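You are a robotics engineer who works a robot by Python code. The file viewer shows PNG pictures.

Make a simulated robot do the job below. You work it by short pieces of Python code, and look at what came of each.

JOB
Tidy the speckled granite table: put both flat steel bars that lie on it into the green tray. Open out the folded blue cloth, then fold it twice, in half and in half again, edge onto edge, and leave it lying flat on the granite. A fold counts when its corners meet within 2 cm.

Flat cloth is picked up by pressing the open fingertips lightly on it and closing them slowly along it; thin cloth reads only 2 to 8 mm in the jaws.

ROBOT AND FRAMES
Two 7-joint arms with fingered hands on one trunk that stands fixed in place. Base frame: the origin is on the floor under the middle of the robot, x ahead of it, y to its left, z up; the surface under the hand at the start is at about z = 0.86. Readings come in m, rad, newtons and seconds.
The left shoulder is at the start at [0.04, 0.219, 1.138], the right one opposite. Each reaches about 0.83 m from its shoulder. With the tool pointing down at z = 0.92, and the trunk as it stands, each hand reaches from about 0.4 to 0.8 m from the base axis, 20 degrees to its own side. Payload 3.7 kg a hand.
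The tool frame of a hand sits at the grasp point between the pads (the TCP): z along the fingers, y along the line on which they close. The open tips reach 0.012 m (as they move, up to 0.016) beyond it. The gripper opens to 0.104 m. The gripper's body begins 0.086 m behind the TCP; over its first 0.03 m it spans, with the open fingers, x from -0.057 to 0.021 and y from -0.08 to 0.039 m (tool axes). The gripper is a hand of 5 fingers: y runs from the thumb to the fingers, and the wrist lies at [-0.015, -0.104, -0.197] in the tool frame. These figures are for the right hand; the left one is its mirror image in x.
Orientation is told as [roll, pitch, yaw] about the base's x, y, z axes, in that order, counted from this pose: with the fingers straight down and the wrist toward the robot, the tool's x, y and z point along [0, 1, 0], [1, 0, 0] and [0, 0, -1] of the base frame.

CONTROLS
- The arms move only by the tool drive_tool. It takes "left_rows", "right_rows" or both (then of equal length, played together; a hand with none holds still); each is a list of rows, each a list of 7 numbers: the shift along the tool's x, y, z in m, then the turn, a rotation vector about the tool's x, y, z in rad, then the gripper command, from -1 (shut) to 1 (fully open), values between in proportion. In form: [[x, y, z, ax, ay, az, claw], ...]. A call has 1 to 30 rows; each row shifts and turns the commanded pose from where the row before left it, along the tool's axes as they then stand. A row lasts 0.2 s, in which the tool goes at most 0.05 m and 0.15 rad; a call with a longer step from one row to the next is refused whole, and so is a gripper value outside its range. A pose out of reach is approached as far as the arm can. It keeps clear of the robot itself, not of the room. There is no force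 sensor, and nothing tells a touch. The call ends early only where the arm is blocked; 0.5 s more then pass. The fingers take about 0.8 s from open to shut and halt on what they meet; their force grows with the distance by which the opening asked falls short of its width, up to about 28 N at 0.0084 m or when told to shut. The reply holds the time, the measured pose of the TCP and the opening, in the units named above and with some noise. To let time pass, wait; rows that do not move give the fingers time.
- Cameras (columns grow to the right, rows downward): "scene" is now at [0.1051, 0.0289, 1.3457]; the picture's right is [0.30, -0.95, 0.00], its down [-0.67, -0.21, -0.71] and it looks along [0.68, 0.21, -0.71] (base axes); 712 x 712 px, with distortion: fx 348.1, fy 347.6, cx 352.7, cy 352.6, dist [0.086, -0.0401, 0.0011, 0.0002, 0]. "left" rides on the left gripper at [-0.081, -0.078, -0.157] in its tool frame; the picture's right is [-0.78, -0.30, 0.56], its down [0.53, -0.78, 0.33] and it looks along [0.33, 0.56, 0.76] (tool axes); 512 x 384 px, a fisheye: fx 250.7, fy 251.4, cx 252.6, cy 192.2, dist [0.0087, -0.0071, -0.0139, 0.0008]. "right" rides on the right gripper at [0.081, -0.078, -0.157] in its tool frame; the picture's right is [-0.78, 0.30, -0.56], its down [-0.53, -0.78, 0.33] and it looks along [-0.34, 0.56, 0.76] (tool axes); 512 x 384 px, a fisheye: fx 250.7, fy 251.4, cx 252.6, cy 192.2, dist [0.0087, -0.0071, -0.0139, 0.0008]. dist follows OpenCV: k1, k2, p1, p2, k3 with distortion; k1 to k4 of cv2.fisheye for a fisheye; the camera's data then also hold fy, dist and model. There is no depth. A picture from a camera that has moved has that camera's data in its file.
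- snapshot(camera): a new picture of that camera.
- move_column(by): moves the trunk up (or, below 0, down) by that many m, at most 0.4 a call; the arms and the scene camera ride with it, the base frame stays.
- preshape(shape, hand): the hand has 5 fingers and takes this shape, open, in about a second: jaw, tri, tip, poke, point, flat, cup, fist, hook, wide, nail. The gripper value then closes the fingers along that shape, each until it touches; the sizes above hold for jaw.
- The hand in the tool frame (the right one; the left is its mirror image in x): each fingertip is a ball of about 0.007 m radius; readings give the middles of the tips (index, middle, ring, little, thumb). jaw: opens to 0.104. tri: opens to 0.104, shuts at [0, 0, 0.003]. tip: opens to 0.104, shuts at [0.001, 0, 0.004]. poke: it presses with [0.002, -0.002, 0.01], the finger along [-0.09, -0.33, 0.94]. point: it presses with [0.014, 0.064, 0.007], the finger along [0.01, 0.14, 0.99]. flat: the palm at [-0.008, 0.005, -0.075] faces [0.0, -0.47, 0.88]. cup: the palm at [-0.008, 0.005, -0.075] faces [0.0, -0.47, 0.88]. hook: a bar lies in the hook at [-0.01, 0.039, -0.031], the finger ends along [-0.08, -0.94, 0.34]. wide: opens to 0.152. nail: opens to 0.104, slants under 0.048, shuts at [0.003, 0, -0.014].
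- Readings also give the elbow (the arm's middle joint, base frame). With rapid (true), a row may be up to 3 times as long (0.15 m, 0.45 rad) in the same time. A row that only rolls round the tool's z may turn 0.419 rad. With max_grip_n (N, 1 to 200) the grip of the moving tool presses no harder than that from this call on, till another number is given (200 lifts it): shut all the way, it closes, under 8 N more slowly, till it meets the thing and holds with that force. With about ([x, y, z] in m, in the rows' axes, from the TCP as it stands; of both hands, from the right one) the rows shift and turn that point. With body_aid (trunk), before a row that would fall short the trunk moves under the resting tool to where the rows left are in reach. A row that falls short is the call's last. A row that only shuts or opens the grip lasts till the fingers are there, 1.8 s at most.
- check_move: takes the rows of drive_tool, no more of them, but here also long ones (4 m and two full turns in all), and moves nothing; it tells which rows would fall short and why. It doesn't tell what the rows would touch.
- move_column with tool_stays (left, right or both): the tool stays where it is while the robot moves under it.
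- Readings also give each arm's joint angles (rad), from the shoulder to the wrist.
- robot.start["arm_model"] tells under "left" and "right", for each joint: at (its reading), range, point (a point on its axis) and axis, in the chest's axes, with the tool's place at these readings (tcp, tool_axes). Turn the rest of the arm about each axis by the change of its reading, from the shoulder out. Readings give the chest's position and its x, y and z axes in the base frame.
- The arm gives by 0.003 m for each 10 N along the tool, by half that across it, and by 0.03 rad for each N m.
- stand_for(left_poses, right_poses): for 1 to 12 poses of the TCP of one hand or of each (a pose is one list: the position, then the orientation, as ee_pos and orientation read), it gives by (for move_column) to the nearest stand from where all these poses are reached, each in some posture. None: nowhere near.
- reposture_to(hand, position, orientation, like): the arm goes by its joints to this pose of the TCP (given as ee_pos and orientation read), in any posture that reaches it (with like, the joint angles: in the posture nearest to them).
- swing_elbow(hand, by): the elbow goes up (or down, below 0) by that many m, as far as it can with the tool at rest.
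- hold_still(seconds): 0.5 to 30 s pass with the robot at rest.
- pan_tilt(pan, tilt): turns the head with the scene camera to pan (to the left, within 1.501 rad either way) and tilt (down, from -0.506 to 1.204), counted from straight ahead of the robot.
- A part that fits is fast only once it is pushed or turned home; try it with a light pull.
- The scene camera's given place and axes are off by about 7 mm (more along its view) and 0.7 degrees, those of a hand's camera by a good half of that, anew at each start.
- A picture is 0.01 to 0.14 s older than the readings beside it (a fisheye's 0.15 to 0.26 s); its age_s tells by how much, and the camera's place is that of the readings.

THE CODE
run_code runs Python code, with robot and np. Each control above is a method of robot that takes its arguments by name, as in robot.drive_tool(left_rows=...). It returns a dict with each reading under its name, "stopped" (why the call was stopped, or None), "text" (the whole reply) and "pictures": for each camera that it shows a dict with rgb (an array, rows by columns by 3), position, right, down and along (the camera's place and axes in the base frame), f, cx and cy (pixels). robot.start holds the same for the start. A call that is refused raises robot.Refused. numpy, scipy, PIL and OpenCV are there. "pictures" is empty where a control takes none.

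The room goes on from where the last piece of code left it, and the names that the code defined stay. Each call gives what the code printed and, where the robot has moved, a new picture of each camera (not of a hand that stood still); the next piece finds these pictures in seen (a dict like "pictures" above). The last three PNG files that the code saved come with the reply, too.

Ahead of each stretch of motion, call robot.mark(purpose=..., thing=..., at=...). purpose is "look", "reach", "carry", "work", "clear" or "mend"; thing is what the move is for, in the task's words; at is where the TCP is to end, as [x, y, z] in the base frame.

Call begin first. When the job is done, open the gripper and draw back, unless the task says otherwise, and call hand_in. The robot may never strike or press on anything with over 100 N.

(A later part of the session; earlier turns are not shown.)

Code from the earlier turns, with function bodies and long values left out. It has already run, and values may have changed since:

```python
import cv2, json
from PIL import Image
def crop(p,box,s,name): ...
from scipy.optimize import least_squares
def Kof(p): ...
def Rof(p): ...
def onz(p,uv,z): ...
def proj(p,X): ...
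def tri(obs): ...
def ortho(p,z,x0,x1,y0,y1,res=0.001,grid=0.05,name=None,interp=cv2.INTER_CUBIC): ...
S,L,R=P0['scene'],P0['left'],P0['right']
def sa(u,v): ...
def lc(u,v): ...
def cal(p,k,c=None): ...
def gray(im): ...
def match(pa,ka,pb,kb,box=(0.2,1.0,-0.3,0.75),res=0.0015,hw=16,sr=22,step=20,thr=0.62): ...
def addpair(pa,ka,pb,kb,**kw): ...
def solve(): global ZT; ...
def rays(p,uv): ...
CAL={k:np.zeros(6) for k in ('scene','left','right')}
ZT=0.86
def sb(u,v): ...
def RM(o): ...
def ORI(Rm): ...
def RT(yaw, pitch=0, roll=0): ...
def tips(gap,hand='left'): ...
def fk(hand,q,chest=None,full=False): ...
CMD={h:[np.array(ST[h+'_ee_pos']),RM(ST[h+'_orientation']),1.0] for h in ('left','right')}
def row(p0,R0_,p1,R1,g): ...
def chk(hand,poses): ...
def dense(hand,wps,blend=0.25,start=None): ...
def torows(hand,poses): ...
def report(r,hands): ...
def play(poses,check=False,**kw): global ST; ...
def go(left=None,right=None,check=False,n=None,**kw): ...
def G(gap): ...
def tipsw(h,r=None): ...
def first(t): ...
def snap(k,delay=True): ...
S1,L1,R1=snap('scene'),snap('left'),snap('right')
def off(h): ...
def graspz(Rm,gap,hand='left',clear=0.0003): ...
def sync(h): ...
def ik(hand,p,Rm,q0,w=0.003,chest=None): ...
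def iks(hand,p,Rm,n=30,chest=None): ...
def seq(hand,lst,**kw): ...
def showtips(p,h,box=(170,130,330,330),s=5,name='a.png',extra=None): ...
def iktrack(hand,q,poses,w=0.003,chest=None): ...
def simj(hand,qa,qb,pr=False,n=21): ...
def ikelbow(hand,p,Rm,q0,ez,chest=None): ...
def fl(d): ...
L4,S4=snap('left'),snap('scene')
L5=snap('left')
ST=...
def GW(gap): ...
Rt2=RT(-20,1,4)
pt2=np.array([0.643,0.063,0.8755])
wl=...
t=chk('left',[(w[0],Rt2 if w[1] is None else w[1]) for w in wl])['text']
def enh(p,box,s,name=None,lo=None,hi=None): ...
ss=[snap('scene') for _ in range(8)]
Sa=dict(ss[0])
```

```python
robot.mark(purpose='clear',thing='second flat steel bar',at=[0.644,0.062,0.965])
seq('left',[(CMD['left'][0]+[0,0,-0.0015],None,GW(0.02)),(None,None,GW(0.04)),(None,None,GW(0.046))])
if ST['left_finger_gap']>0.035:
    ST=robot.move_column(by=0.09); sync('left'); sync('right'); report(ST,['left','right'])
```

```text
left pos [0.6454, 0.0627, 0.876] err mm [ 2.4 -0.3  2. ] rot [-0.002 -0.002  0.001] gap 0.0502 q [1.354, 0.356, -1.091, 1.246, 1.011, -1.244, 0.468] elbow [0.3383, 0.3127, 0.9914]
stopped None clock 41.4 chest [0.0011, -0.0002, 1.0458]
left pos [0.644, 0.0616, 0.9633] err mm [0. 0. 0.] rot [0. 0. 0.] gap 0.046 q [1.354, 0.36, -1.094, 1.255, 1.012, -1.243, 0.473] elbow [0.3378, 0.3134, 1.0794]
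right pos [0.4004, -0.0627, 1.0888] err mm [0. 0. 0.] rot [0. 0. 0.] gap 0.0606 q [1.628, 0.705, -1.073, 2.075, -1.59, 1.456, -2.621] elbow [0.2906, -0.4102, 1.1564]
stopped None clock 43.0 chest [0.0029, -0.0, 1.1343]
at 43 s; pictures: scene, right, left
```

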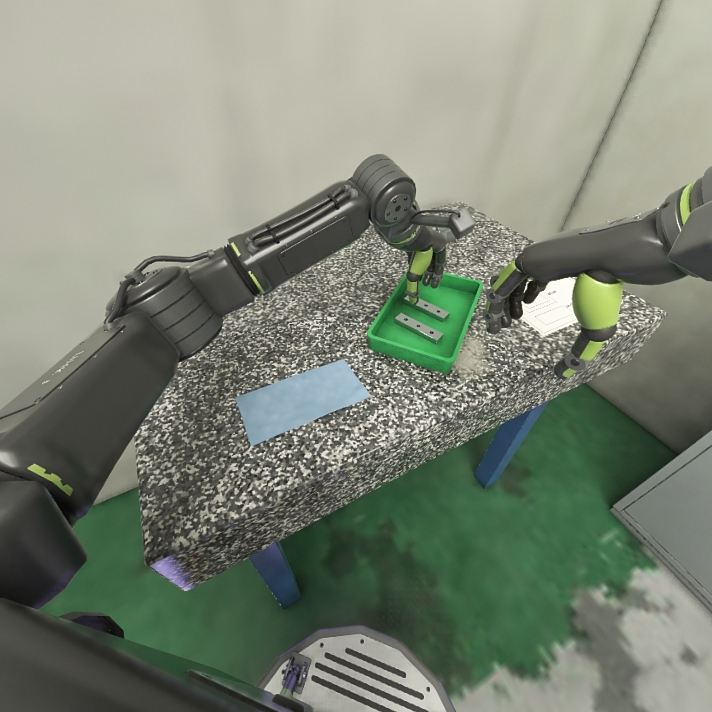

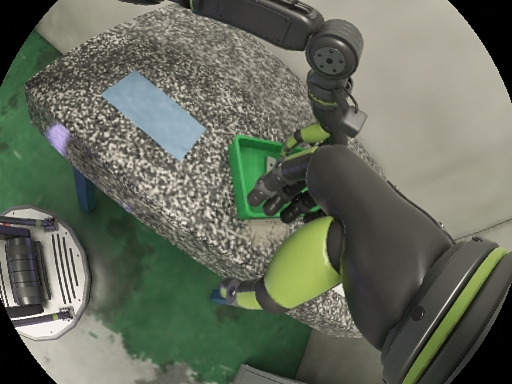

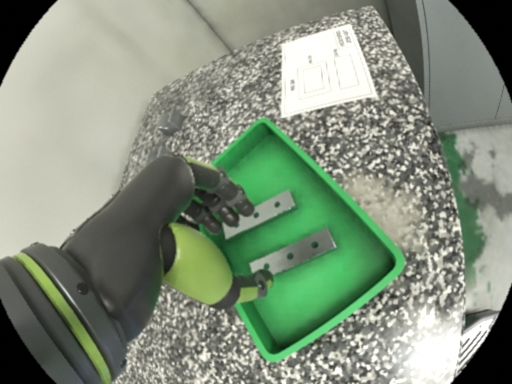

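```python
ah=np.array([1,-1,0])/2**.5; bh=np.array([1,1,0])/2**.5; zh=np.array([0,0,1.])
def W(a,b,h=0.): return a*ah+b*bh+(ZT+h)*zh
def T(p): p=np.asarray(p); return np.stack([p@ah,p@bh,p[...,2]-ZT],-1)
def orthoT(p,k,h=0.004,a0=-0.02,a1=0.33,b0=0.30,b1=0.66,res=0.0004,grid=0.025,name=None,pts=None):
    q=cal(p,k); As=np.arange(a0,a1,res); Bs=np.arange(b1,b0,-res); B_,A_=np.meshgrid(Bs,As,indexing='ij')
    X=A_.reshape(-1,1)*ah+B_.reshape(-1,1)*bh+(ZT+h)*zh
    uv=proj(q,X).astype(np.float32).reshape(A_.shape+(2,)); im=cv2.remap(q['rgb'],uv[...,0],uv[...,1],cv2.INTER_CUBIC)
    raw=im.copy()
    if grid:
        for gb in np.arange(np.ceil(b0/grid),b1/grid)*grid:
            r=int(round((b1-gb)/res)); cv2.putText(im,'%d'%round(gb*1000),(2,r+4),0,0.45,(255,0,0),1)
            for ga in np.arange(np.ceil(a0/grid),a1/grid)*grid:
                cv2.drawMarker(im,(int(round((ga-a0)/res)),r),(255,0,0),cv2.MARKER_CROSS,6,1)
        for ga in np.arange(np.ceil(a0/grid),a1/grid)*grid: cv2.putText(im,'%d'%round(ga*1000),(int((ga-a0)/res)-12,12),0,0.45,(255,0,0),1)
    if pts is not None:
        for t in pts: cv2.circle(im,(int((t[0]-a0)/res),int((b1-t[1])/res)),int(0.0065/res),(255,255,0),1)
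    if name: Image.fromarray(im).save(name)
    return raw
def outline(p,k,h=0.004,eps=0.003,**kw):
    a0,b1,res=-0.08,0.75,0.0005
    im=orthoT(p,k,h,a0,0.40,0.26,b1,res,0).astype(int)
    m=((im[...,2]-im[...,0]>22)&(im[...,2]>im[...,1])&(im[...,1]-im[...,0]>10)).astype(np.uint8); m=cv2.morphologyEx(m,cv2.MORPH_OPEN,np.ones((3,3)))
    cs,_=cv2.findContours(m,cv2.RETR_EXTERNAL,cv2.CHAIN_APPROX_NONE); c=max(cs,key=cv2.contourArea)
    pp=cv2.approxPolyDP(c,eps/res,True)[:,0]; print('area cm2 %.1f'%(cv2.contourArea(c)*res*res*1e4))
    return np.c_[a0+pp[:,0]*res,b1-pp[:,1]*res]
S8=snap('scene'); print(outline(S8,'scene',0.005)); print(outline(R1,'right',0.005)); print(outline(L,'left',0.005))
orthoT(S8,'scene',0.0,name='a.png')
def chk2(lp,rp):
    d={}
    for h,ps in (('left',lp),('right',rp)):
        p,Rm,g=CMD[h]; rows=[]
        for p1,R1_ in ps: rows.append(row(p,Rm,np.array(p1),R1_,g)); p,Rm=np.array(p1),R1_
        d[h+'_rows']=rows
    return '\n'.join(l for l in robot.check_move(**d)['text'].split('\n') if 'fingertips' not in l)
for (yl,rl,yr,rr) in ((33,5,50,-5),(25,6,45,-6),(33,6,57,-6),(20,6,45,-6),(45,12,45,-12)):
    RL,RR=RT(yl,0,rl),RT(yr,0,rr)
    pts=[(0.475,0.08),(0.475,0.015),(0.475,0.1),(0.44,0.20),(0.46,0.14),(0.53,0.06),(0.56,0.015)]
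    lp=[(W(0.065,0.5,0.09),RL)]+[(W(0.065,b,h),RL) for b,h in pts]; rp=[(CMD['right'][0],CMD['right'][1])]+[(W(0.237,b,h),RR) for b,h in pts]
    print((yl,rl,yr,rr),chk2(lp,rp))
```

```text
area cm2 193.8
[[0.0515 0.498 ]
 [0.0525 0.401 ]
 [0.2485 0.4005]
 [0.245  0.496 ]]
area cm2 190.6
[[0.0545 0.4975]
 [0.0515 0.406 ]
 [0.055  0.4005]
 [0.248  0.3985]
 [0.247  0.4935]]
area cm2 196.1
[[0.0495 0.499 ]
 [0.0505 0.404 ]
 [0.245  0.401 ]
 [0.251  0.4065]
 [0.2475 0.492 ]
 [0.2425 0.499 ]]
(33, 5, 50, -5) right hand would fall short: row 8 (row 8: joint 7 at its end (1 is at the shoulder); short by 0.01 m and 0.0 rad; another posture of the arm reaches the last pose; with body_aid the robot looks for a place from which the rows are in reach)
(25, 6, 45, -6) every row is in reach
(33, 6, 57, -6) right hand would fall short: row 7, 8 (row 7: joint 7 at its end (1 is at the shoulder); short by 0.021 m and 0.0 rad; no clear posture reaches the last pose from here; it does with the tool turned by [0.227, -0.14, -0.035] rad about the base axes; with body_aid the robot looks for a place from which the rows are in reach)
(20, 6, 45, -6) every row is in reach
(45, 12, 45, -12) left hand would fall short: row 6 (row 6: joint 4 at its end (1 is at the shoulder); short by 0.021 m and 0.0 rad; another posture of the arm reaches the last pose; with body_aid the robot looks for a place from which the rows are in reach)
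at 43 s; pictures: scene, a.png
```

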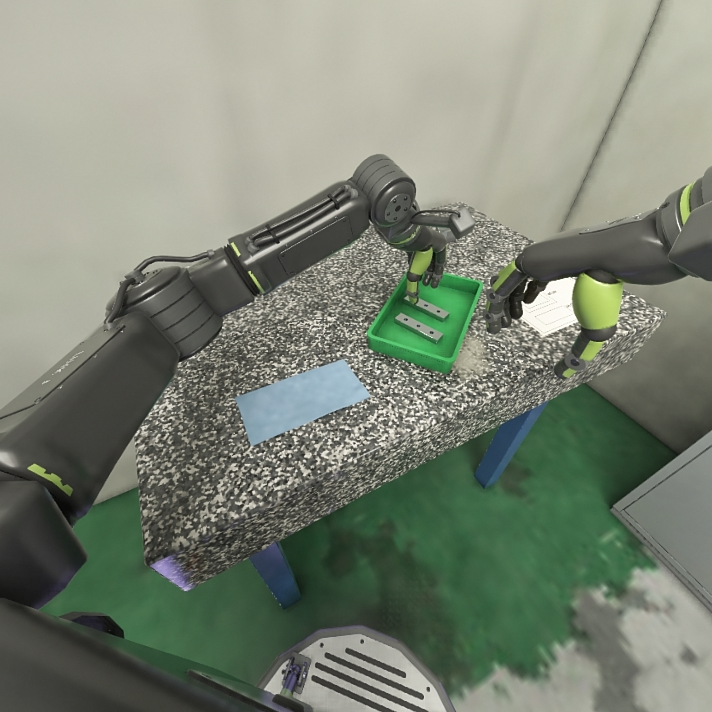

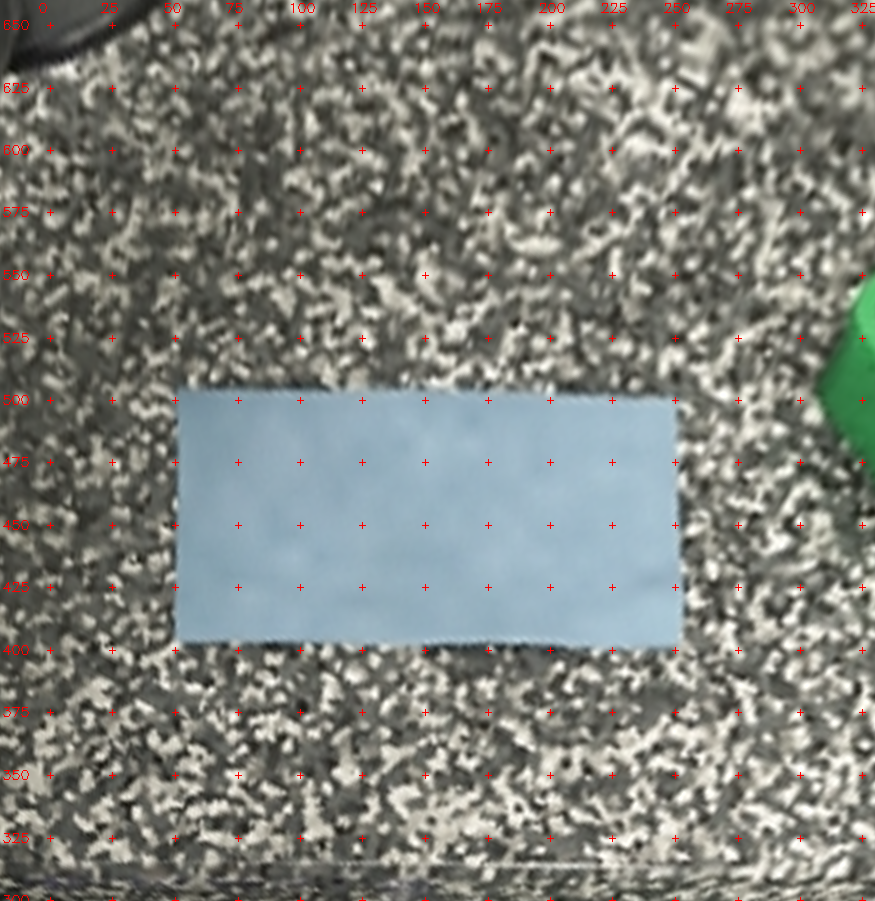

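```python
RL,RR=RT(30,0,6),RT(47,0,-6)
pL=W(0.066,0.471,0.045); pR=W(0.234,0.470,0.045)
wl=[(W(0.20,0.50,0.11),RT(10,0,5),None,0.04),(pL+[0,0,0.03],RL,GW(0.042),0.04),(pL,None,None,0.02)]
wr=[(W(0.30,0.34,0.20),RT(49,0,-2),None,0.03),(pR+[0,0,0.07],RR,G(0.042),0.03),(pR,None,None,0.02)]
nl,sl=dense('left',wl); nr,sr=dense('right',wr); print(nl,nr)
pl=sl(nl); pr=sr(nr); d=4
pr=[tuple(CMD['right'])]*d+pr; pl=pl+[pl[-1]]*(len(pr)-len(pl))
def campos(h,p,Rm): return p+Rm@np.array([-0.081 if h=='left' else 0.081,-0.078,-0.157])
for x,y in zip(pl,pr): print(T(x[0]),T(y[0]),round(np.linalg.norm(campos('left',*x[:2])-campos('right',*y[:2])),3))
play({'left':pl,'right':pr},check=True)
```

```text
12 14
[0.3921 0.499  0.1038] [0.3275 0.2388 0.2286] 0.292
[0.3566 0.4992 0.1049] [0.3275 0.2388 0.2286] 0.281
[0.3183 0.4994 0.1062] [0.3275 0.2388 0.2286] 0.273
[0.2807 0.4996 0.1074] [0.3275 0.2388 0.2286] 0.269
[0.2431 0.4998 0.1086] [0.3235 0.2535 0.2245] 0.253
[0.2058 0.4988 0.1083] [0.3164 0.2796 0.2171] 0.228
[0.1689 0.4932 0.1018] [0.309  0.3069 0.2093] 0.204
[0.1333 0.4856 0.0926] [0.3011 0.3338 0.2008] 0.186
[0.098  0.4779 0.0832] [0.2906 0.3584 0.1879] 0.172
[0.0717 0.4722 0.0714] [0.2792 0.3811 0.1732] 0.162
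[0.0661 0.471  0.0547] [0.2677 0.4037 0.1583] 0.149
[0.066 0.471 0.045] [0.2562 0.4264 0.1435] 0.133
[0.066 0.471 0.045] [0.2447 0.4488 0.1287] 0.112
[0.066 0.471 0.045] [0.2359 0.4662 0.1128] 0.095
[0.066 0.471 0.045] [0.234  0.4699 0.094 ] 0.082
[0.066 0.471 0.045] [0.234  0.47   0.0744] 0.072
[0.066 0.471 0.045] [0.234  0.47   0.0556] 0.067
[0.066 0.471 0.045] [0.234 0.47  0.045] 0.066
18 rows: every row is in reach
left fingertips at the last pose, as now bent (base frame): [[0.408, 0.297, 0.903], [0.4, 0.312, 0.901], [0.391, 0.327, 0.903], [0.386, 0.343, 0.914], [0.353, 0.272, 0.903]]
right fingertips at the last pose, as now bent (base frame): [[0.518, 0.199, 0.904], [0.531, 0.188, 0.902], [0.543, 0.177, 0.904], [0.557, 0.167, 0.915], [0.471, 0.14, 0.904]]
at 43 s; pictures: scene
```

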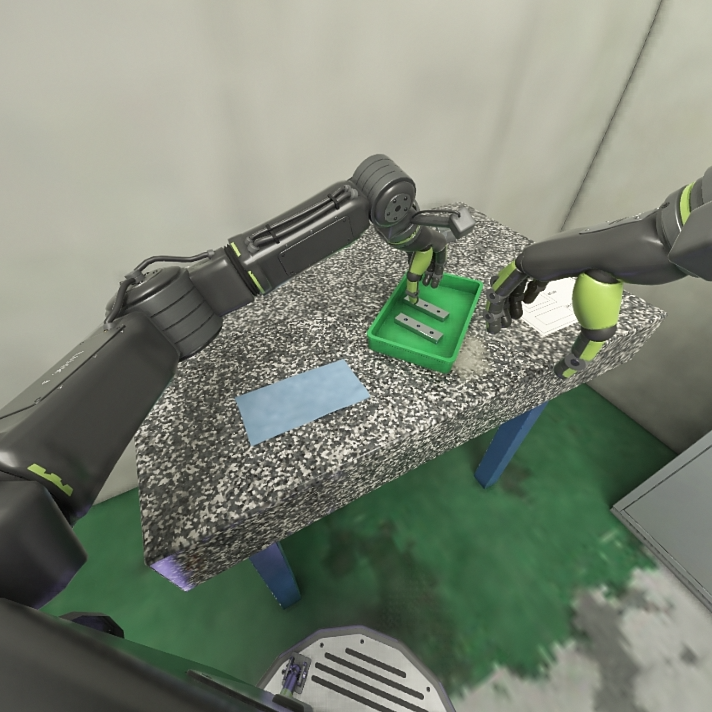

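```python
RL=RT(28,0,6)
wl=[(W(0.20,0.50,0.11),RT(10,0,5),None,0.04),(pL+[0,0,0.03],RL,GW(0.042),0.04),(pL,None,None,0.02)]
nl,sl=dense('left',wl); pr=[tuple(CMD['right'])]*3+sr(nr-1); pl=sl(len(pr)-2); pl=pl+[pl[-1]]*2
print(min(np.linalg.norm(campos('left',*x[:2])-campos('right',*y[:2])) for x,y in zip(pl,pr)))
robot.mark(purpose='reach',thing='folded blue cloth',at=[float(v) for v in W(0.066,0.471,0.018)])
play({'left':pl,'right':pr},max_grip_n=6)
print(T(tipsw('left')),T(tipsw('right')),sep='\n')
```

```text
0.06915503883776793
left pos [0.3787, 0.2851, 0.9067] err mm [-1.  -1.3  1.5] rot [ 0.004 -0.002 -0.005] gap 0.0429 q [0.866, 1.306, -0.976, 2.482, 0.738, -1.571, 1.606] elbow [0.1228, 0.5231, 1.0863]
right pos [0.4973, 0.1669, 0.9078] err mm [-0.5  0.   2.6] rot [0.004 0.002 0.001] gap 0.0421 q [1.375, 0.037, -1.419, 1.36, -2.028, 1.051, -2.576] elbow [0.3521, -0.2131, 1.0794]
stopped None clock 47.3 chest [0.003, 0.0018, 1.1386]
[[0.0805 0.4941 0.0436]
 [0.0643 0.5003 0.041 ]
 [0.048  0.5058 0.0446]
 [0.0347 0.5115 0.0544]
 [0.0583 0.4413 0.0435]]
[[0.2254 0.4972 0.0447]
 [0.2429 0.498  0.043 ]
 [0.2595 0.4995 0.0449]
 [0.2766 0.5028 0.0546]
 [0.2341 0.4402 0.044 ]]
at 47 s; pictures: scene, right, left
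```

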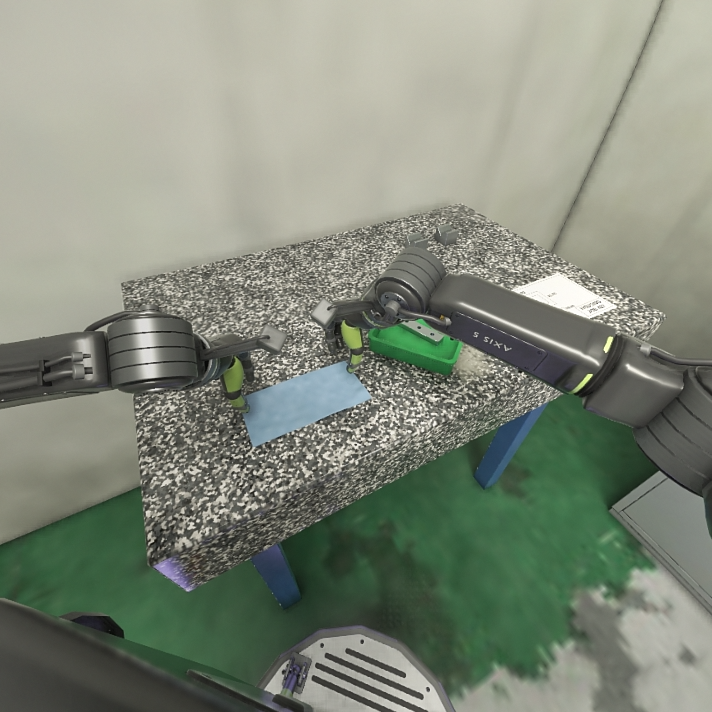

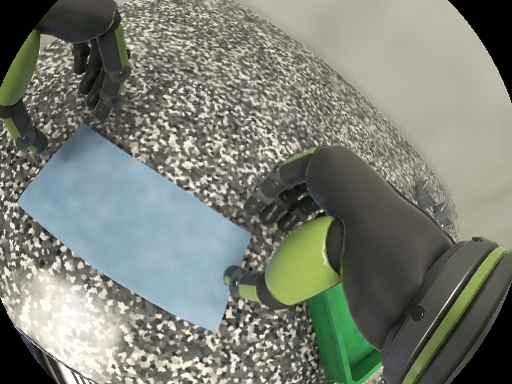

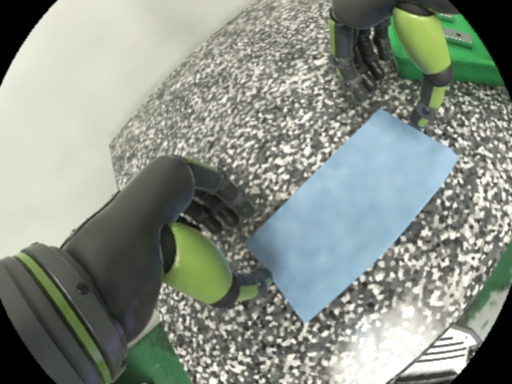

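```python
L9,R9,S9=snap('left'),snap('right'),snap('scene')
addpair(S,'scene',L9,'left',box=(0.2,0.8,0.0,0.55),res=0.001,sr=8,step=16); addpair(S,'scene',R9,'right',box=(0.2,0.8,0.0,0.55),res=0.001,sr=8,step=16); solve()
def refine(p,k,box=(0.2,0.8,-0.02,0.58)):
    m=match(S,'scene',p,k,box=box,res=0.001,sr=8,step=14); X=onz(cal(S,'scene'),m[:,:2],ZT)
    def f(c):
        e=(onz(cal(p,k,CAL[k]+c),m[:,2:],ZT)-X)[:,:2]/0.0003; nn=np.linalg.norm(e,axis=1,keepdims=True)+1e-9
        return np.r_[(e*np.sqrt(np.log1p(nn**2))/nn).ravel()*0.5,c/np.r_[[.001]*3,[.003]*3]]
    s=least_squares(f,np.zeros(6),x_scale=0.001); q=cal(p,k,s.x); return q
def blue(im): im=im.astype(np.float32); return im[...,2]-im[...,0]
def edge_b(p,k,a,b0,b1):
    im=orthoT(p,k,0,a-0.012,a+0.012,b0,b1,0.0002,0); pr=blue(im).mean(1); lo,hi=np.median(pr[:15]),np.median(pr[-15:])
    return b1-np.sum((pr-hi)/(lo-hi))*0.0002
RF={}
for nm,p,k in (('S',S,'scene'),('S4',S4,'scene'),('R1',R1,'right'),('L',L,'left'),('L4',L4,'left'),('L5',L5,'left'),('L9',L9,'left'),('R9',R9,'right')):
    q=refine(p,k); RF[nm]=q; c=T(cal(q,k)['position'])
    print(nm,c,'tan far %.2f'%((0.5-c[1])/c[2]),np.array([edge_b(q,k,a,0.485,0.52) for a in (0.1,0.15,0.2)]),'tan near %.2f'%((0.4-c[1])/c[2]),np.array([edge_b(q,k,a,0.385,0.42) for a in (0.1,0.15,0.2)]))
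crop(L9,(240,100,470,330),4.5,'a.png'); crop(R9,(10,110,260,340),4.2,'b.png')
```

```text
scene left 537
scene right 513
scene left 337 med err mm 0.15593650244156224
scene right 255 med err mm 0.17067562562467437
left right 231 med err mm 0.19747912564950898
scene left 261 med err mm 0.2267525177693974
scene right 287 med err mm 0.20894849762995032
left left 205 med err mm 0.24599812998188023
right right 188 med err mm 0.2522146747406692
scene scene 176 med err mm 0.07361665093815861
left left 330 med err mm 0.15750355543327316
scene left 259 med err mm 0.1939958049441409
scene scene 172 med err mm 0.12250259909998577
scene left 211 med err mm 0.2647022250784537
scene scene 169 med err mm 0.10939058834276678
scene left 329 med err mm 0.1888330990389884
scene left 204 med err mm 0.14264360590373318
scene left 537 med err mm 0.18463796703572963
scene right 513 med err mm 0.1751288680032029
{'scene': array([ 0.0014,  0.0068,  0.0115, -0.0078,  0.0001, -0.0023]), 'left': array([ 0.0026, -0.0051, -0.0036, -0.0027,  0.0093,  0.0009]), 'right': array([ 0.0019,  0.0006,  0.0053, -0.0029,  0.0003, -0.0007])} 0.8599090110029354 sd z 0.0009140502780182627
S [0.0567 0.0971 0.4728] tan far 0.85 [0.5042 0.5043 0.5021] tan near 0.64 [0.402  0.4013 0.4001]
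S4 [0.0571 0.0954 0.3829] tan far 1.06 [0.5051 0.505  0.5029] tan near 0.80 [0.4024 0.4017 0.4007]
R1 [0.2551 0.1596 0.2939] tan far 1.16 [0.5059 0.5052 0.5035] tan near 0.82 [0.4018 0.4014 0.4002]
L [-0.0617  0.4443  0.4232] tan far 0.13 [0.5026 0.5019 0.5   ] tan near -0.10 [0.4011 0.4    0.3983]
L4 [-0.0601  0.4585  0.2137] tan far 0.19 [0.5023 0.5027 0.5003] tan near -0.27 [0.4014 0.3999 0.3998]
code43:13: RuntimeWarning: invalid value encountered in divide
  return b1-np.sum((pr-hi)/(lo-hi))*0.0002
L5 [0.0261 0.6046 0.2765] tan far -0.38 [0.5009 0.5013 0.4988] tan near -0.74 [   nan 0.4052 0.3966]
L9 [0.1104 0.3768 0.2141] tan far 0.58 [0.5033 0.5038 0.501 ] tan near 0.11 [0.4014 0.4004 0.3991]
R9 [0.1738 0.3936 0.2086] tan far 0.51 [0.5031 0.5036 0.5005] tan near 0.03 [0.4012 0.4006 0.3989]
at 47 s; pictures: a.png, b.png
```

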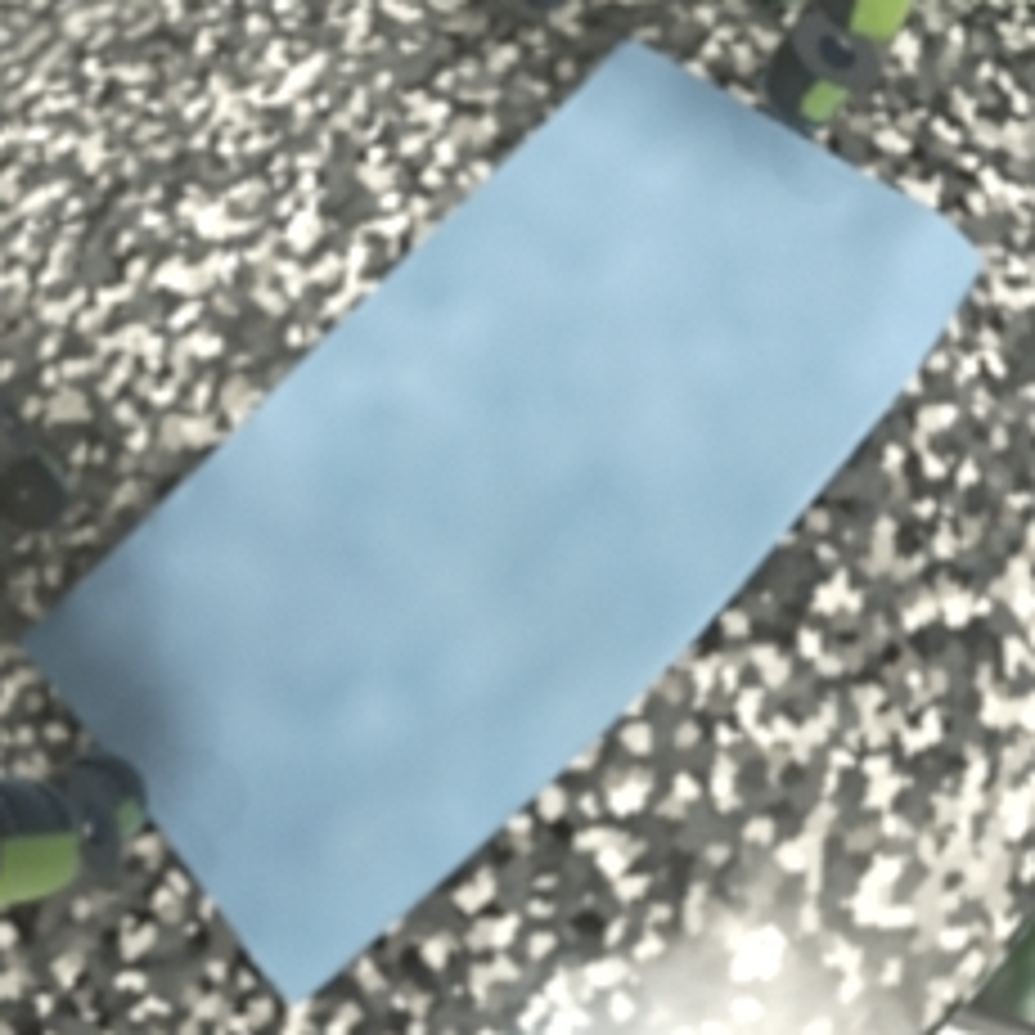

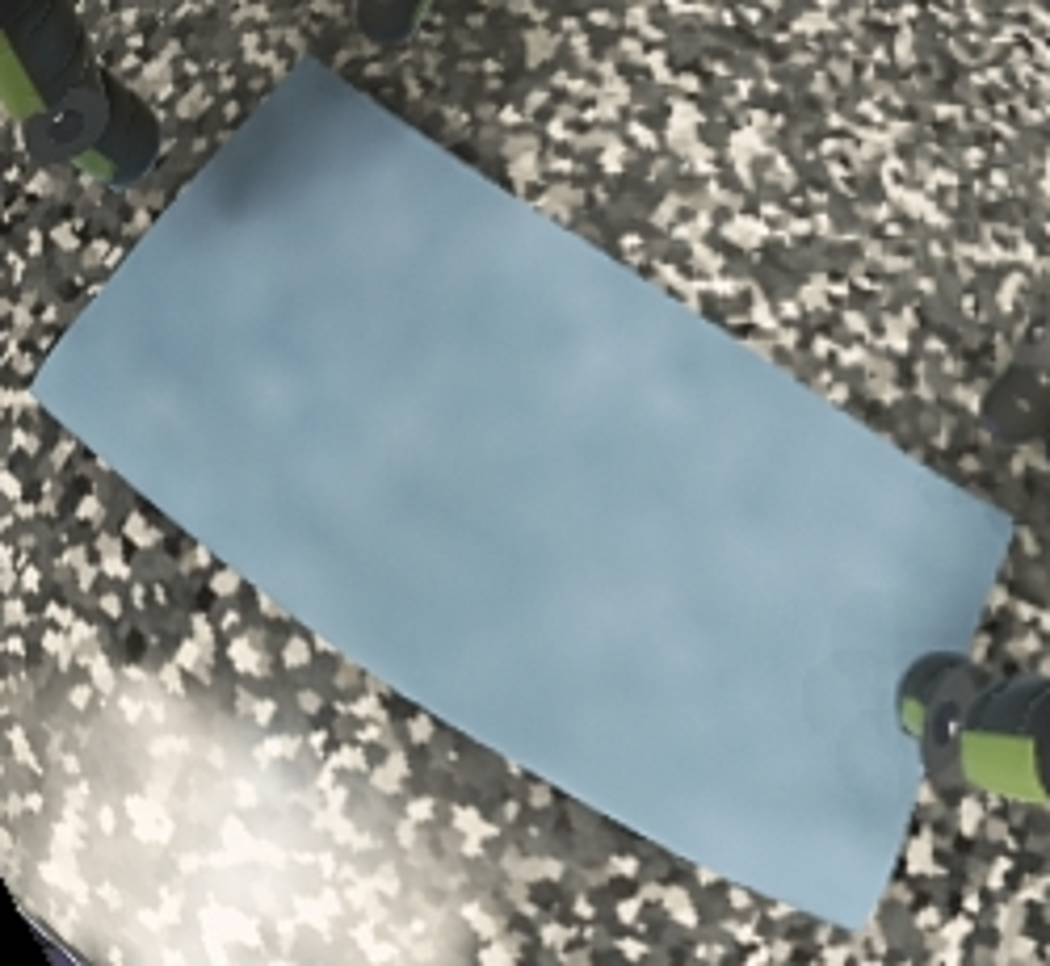

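```python
ZT=0.8600
def tipm(h,g,i=1):
    t={0:[0.006,0.007+g/2,0.0039],1:[-0.011,0.0075+g/2,0.0040],4:[0,-0.0075-g/2,0.0027]}[i]; t=np.array(t)
    if h=='left': t[0]*=-1
    return t
def GG(h,g): return GW(g) if ST[h+'_shape']=='wide' else G(g)
RH={'left':RT(27,2,5),'right':RT(47,2,-5)}
F0={'left':W(0.067,0.4985,0.0097),'right':W(0.238,0.4955,0.0097)}
def reads(n=1):
    for h in ('left','right'): print(h,'gap',ST[h+'_finger_gap'],'\n',T(tipsw(h))[[0,1,2,4]]*1000)
OFF={h:off(h) for h in RH}; g0=0.036
tg={h:F0[h]-RH[h]@tipm(h,g0)-OFF[h] for h in RH}
robot.mark(purpose='reach',thing='folded blue cloth',at=[float(v) for v in tg['left']])
go(*[[(tg[h]+[0,0,0.012],RH[h],GG(h,g0),0.012),(tg[h]+[0,0,0.001],None,None,0.006)] for h in ('left','right')])
reads()
```

```text
left pos [0.383, 0.2866, 0.8736] err mm [0.2 1.3 0.4] rot [0.002 0.003 0.004] gap 0.0362 q [0.787, 1.272, -1.04, 2.459, 0.578, -1.538, 1.63] elbow [0.1238, 0.5126, 1.0697]
right pos [0.4924, 0.1721, 0.8746] err mm [-1.5  1.6  2.5] rot [-0.002  0.004  0.002] gap 0.0365 q [1.306, 0.038, -1.449, 1.375, -2.135, 0.997, -2.545] elbow [0.3461, -0.2105, 1.0568]
stopped None clock 48.6 chest [0.0027, 0.0018, 1.1384]
left gap 0.0362 
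 [[ 81.5355 495.7655  10.8177]
 [ 66.1508 500.7371   9.758 ]
 [ 48.3136 506.1745  11.8934]
 [ 60.4506 448.5256  10.6525]]
right gap 0.0365 
 [[219.306  494.437   11.4097]
 [236.0749 495.4758  10.6265]
 [252.1797 496.1763  13.5099]
 [227.0732 444.0784  10.919 ]]
at 49 s; pictures: scene, right, left
```

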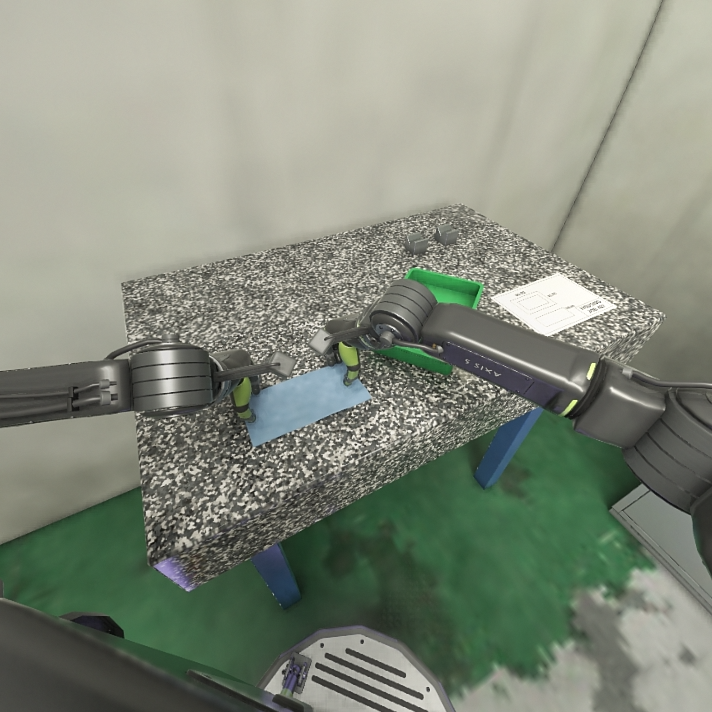

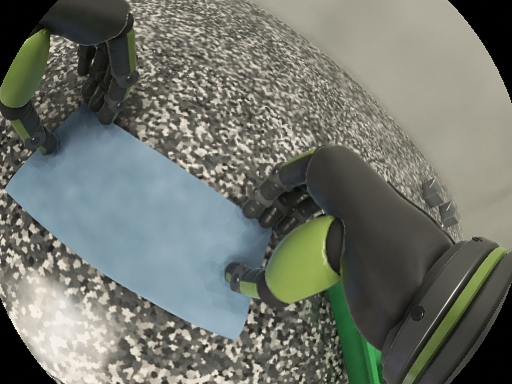

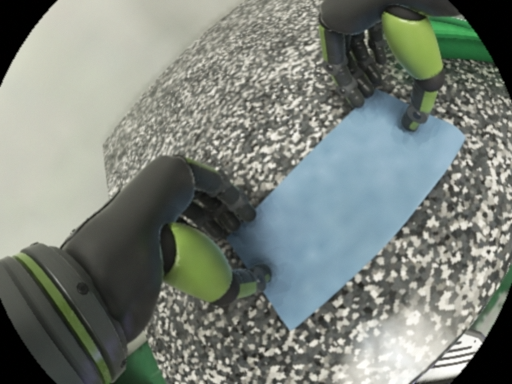

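```python
def closing(h,gs,dz=0,gcur=None,dirv=-bh,extra=np.zeros(3)):
    p0,Rm,_=CMD[h]; f0=p0+Rm@tipm(h,gcur); out=[]
    for g in gs:
        f=f0+(gcur-max(g,0))*dirv+dz*zh+extra
        out.append((f-Rm@tipm(h,max(g,0)),Rm,GG(h,g)))
    return out
robot.mark(purpose='work',thing='folded blue cloth: pinch the top layer',at=[float(v) for v in W(0.066,0.455,0.013)])
gs=[0.036,0.031,0.026,0.021]
play({'left':closing('left',gs,-0.0006,0.036,extra=-0.001*bh),'right':closing('right',gs,-0.0012,0.036)})
reads()
def views(names=('a.png','b.png')):
    global Lv,Rv
    Lv,Rv=snap('left'),snap('right')
    crop(Lv,(190,60,480,340),3.8,names[0]); crop(Rv,(0,70,300,350),3.7,names[1])
views()
```

```text
left pos [0.3798, 0.278, 0.8742] err mm [1.6 0.6 1.3] rot [0.002 0.003 0.004] gap 0.0255 q [0.819, 1.255, -1.089, 2.478, 0.562, -1.564, 1.66] elbow [0.1294, 0.5156, 1.0665]
right pos [0.4882, 0.1645, 0.873] err mm [-0.2 -0.9  1.8] rot [-0.001  0.003 -0.   ] gap 0.025 q [1.3, 0.063, -1.454, 1.417, -2.147, 1.002, -2.524] elbow [0.347, -0.2191, 1.0592]
stopped None clock 49.9 chest [0.0016, 0.0014, 1.1382]
left gap 0.0255 
 [[ 83.2842 479.0153  12.3878]
 [ 67.6632 488.1955  10.3267]
 [ 50.4868 489.7141  13.3027]
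 [ 68.7926 451.5127  12.328 ]]
right gap 0.025 
 [[222.6054 479.3993  10.8699]
 [238.296  481.2843   9.6074]
 [255.3733 478.8337  10.8065]
 [229.9344 447.8748  12.2097]]
at 50 s; pictures: scene, right, left, a.png, b.png
```

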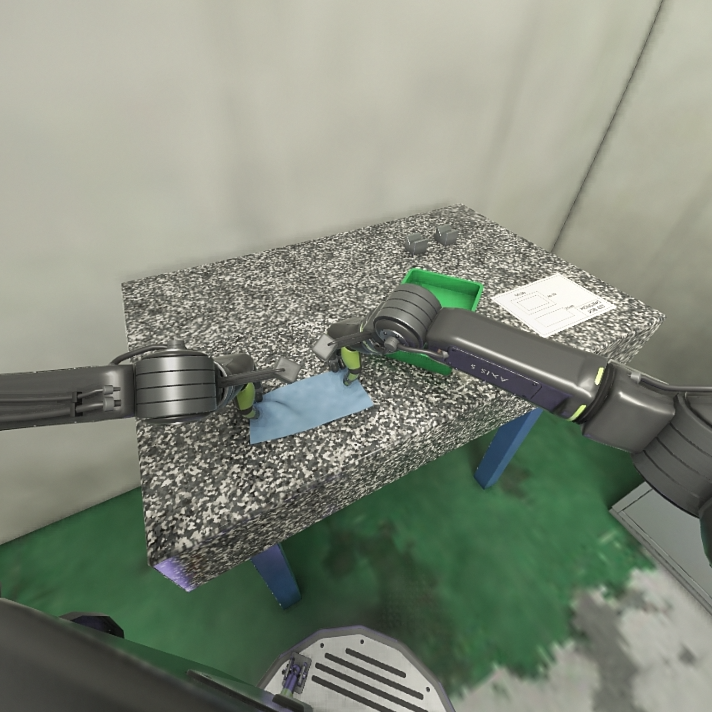

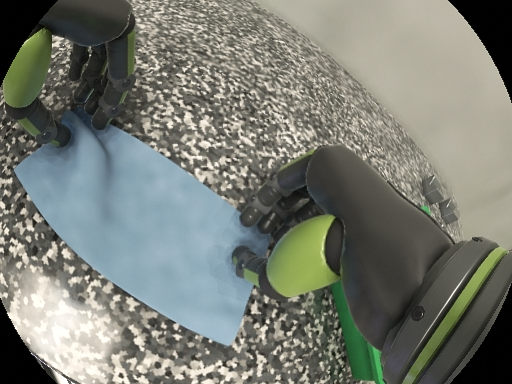

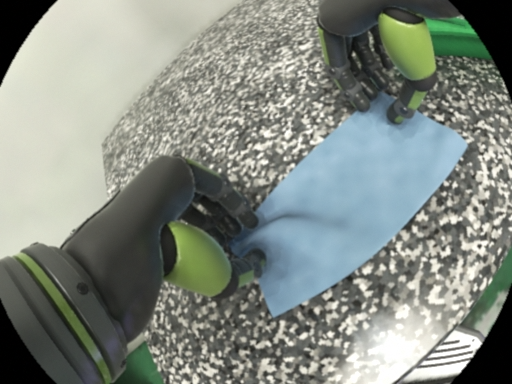

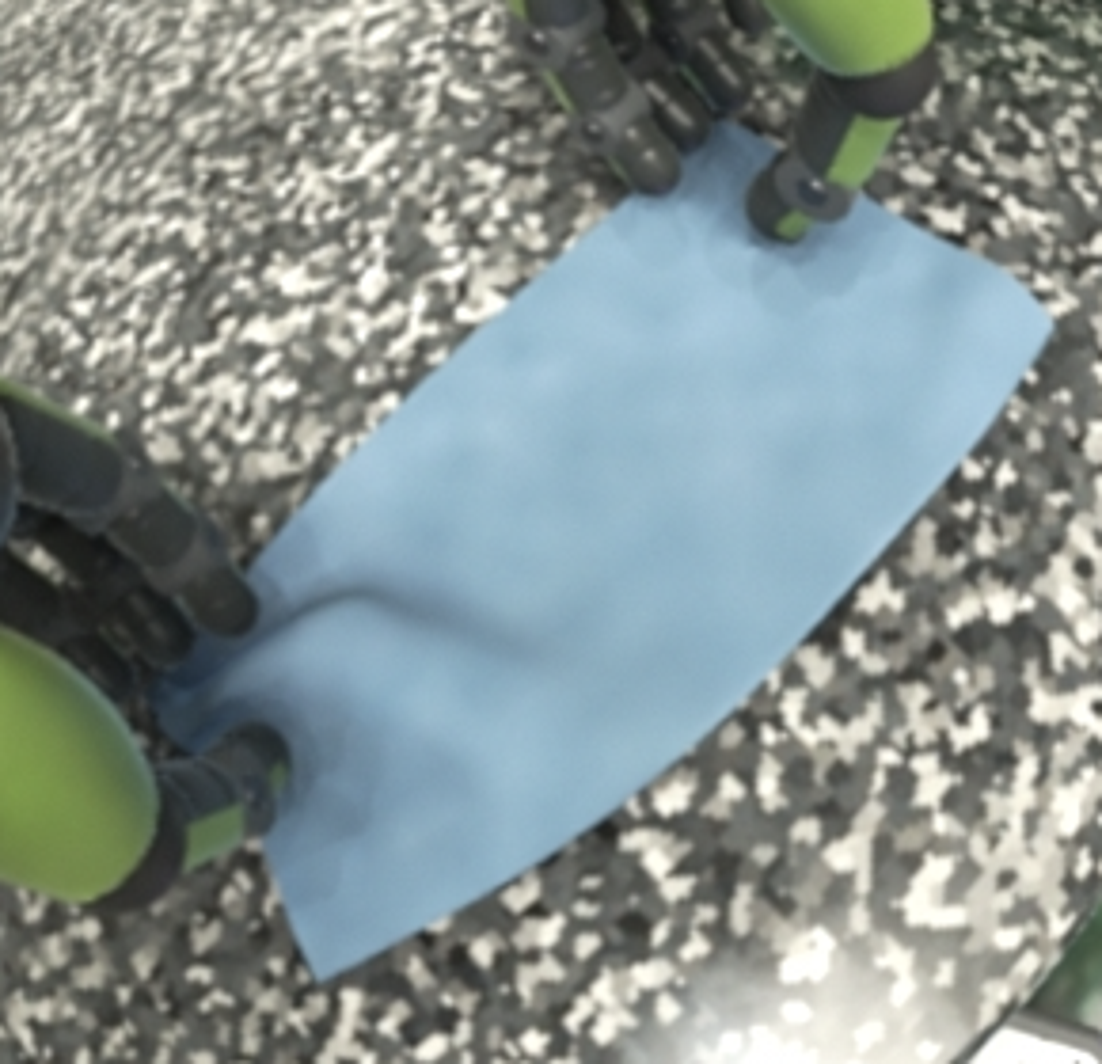

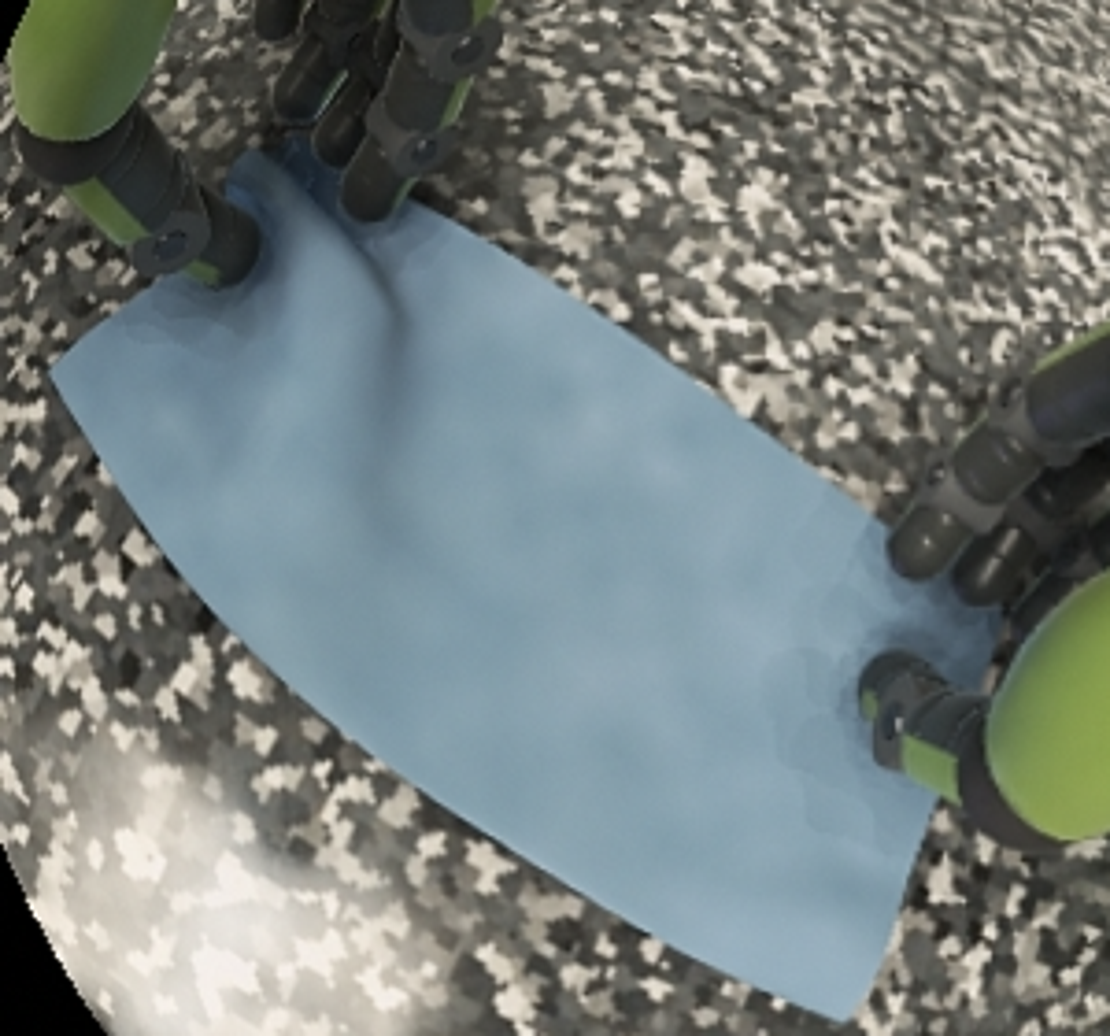

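```python
orthoT(Lv,'left',0.003,0.02,0.28,0.36,0.53,0.00025,name='a.png'); orthoT(Rv,'right',0.003,0.02,0.28,0.36,0.53,0.00025,name='b.png'); crop(Rv,(40,90,140,170),10,'c.png')
```

```text
at 50 s; pictures: a.png, b.png, c.png
```

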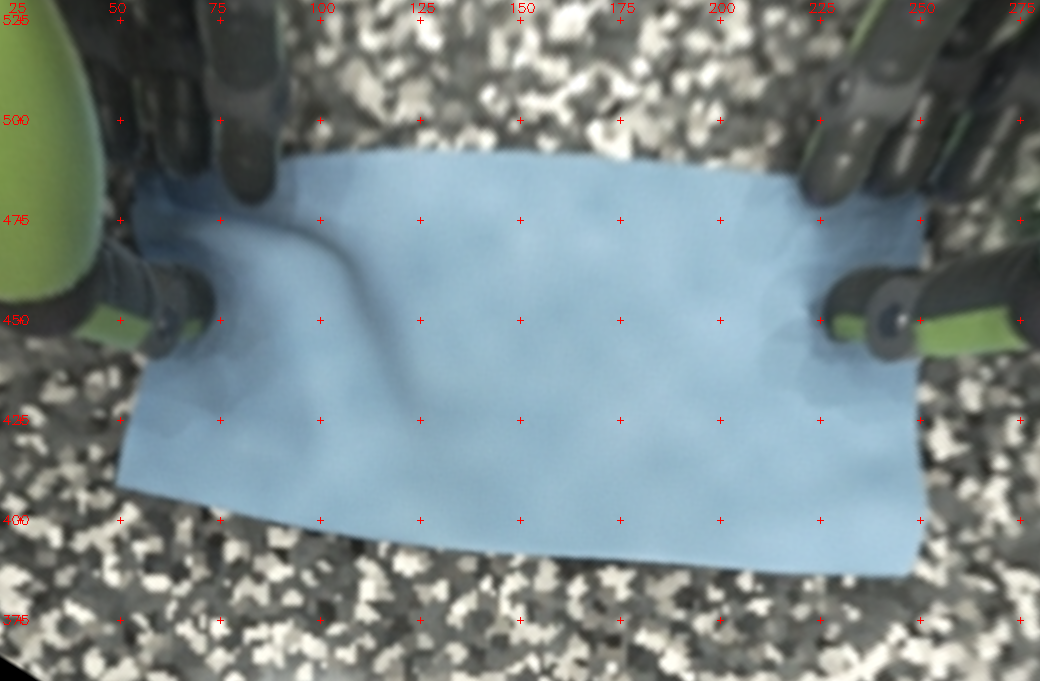

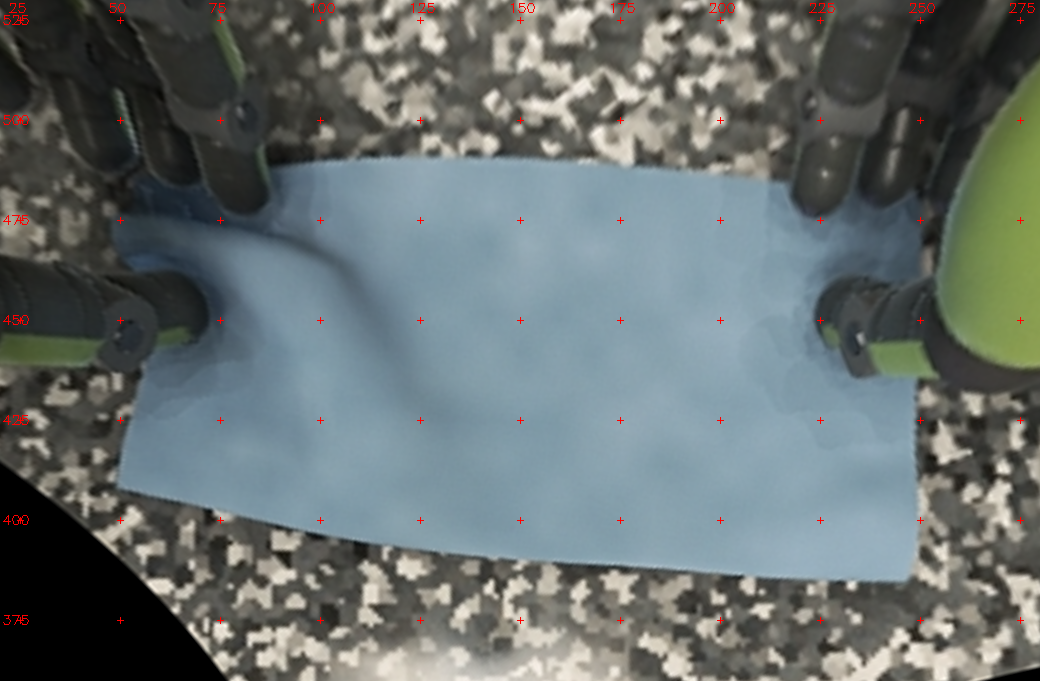

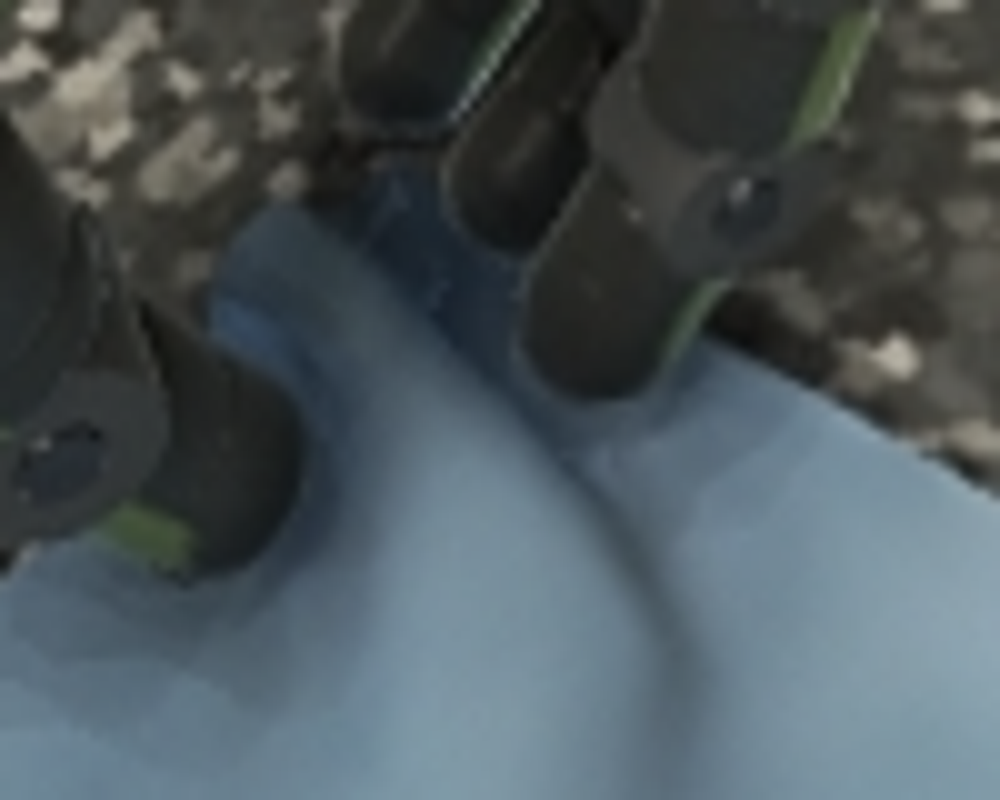

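```python
robot.mark(purpose='mend',thing='folded blue cloth',at=[float(v) for v in W(0.235,0.478,0.02)])
gs=[0.027,0.032,0.037,0.037]
pl=closing('left',gs,0,0.021); pr=closing('right',gs,0,0.021)
for ps in (pl,pr): ps+= [(ps[-1][0]+0.004*zh,ps[-1][1],ps[-1][2]),(ps[-1][0]+0.008*zh+0.002*bh,ps[-1][1],ps[-1][2])]
play({'left':pl,'right':pr}); reads(); views()
orthoT(Lv,'left',0.003,0.02,0.28,0.36,0.53,0.00025,name='a.png'); orthoT(Rv,'right',0.003,0.02,0.28,0.36,0.53,0.00025,name='b.png');
```

```text
left pos [0.3826, 0.2877, 0.8819] err mm [-1.2  1.2  1.3] rot [ 0.003 -0.002 -0.004] gap 0.0381 q [0.827, 1.292, -1.066, 2.468, 0.593, -1.525, 1.628] elbow [0.1197, 0.5191, 1.076]
right pos [0.4959, 0.1728, 0.8809] err mm [0.2 0.5 2. ] rot [-0.003  0.005 -0.   ] gap 0.0377 q [1.319, 0.033, -1.445, 1.367, -2.119, 1.002, -2.552] elbow [0.348, -0.2109, 1.0622]
stopped None clock 51.9 chest [0.0016, 0.0017, 1.1381]
left gap 0.0381 
 [[ 80.8373 496.1904  19.7749]
 [ 64.8322 502.5002  17.6273]
 [ 48.841  507.8429  21.097 ]
 [ 59.477  448.5009  18.2405]]
right gap 0.0377 
 [[221.0739 497.0962  17.9767]
 [237.4606 499.7948  16.9699]
 [254.3664 499.1127  19.2437]
 [229.1269 446.0471  17.1331]]
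at 52 s; pictures: scene, right, left, a.png, b.png
```

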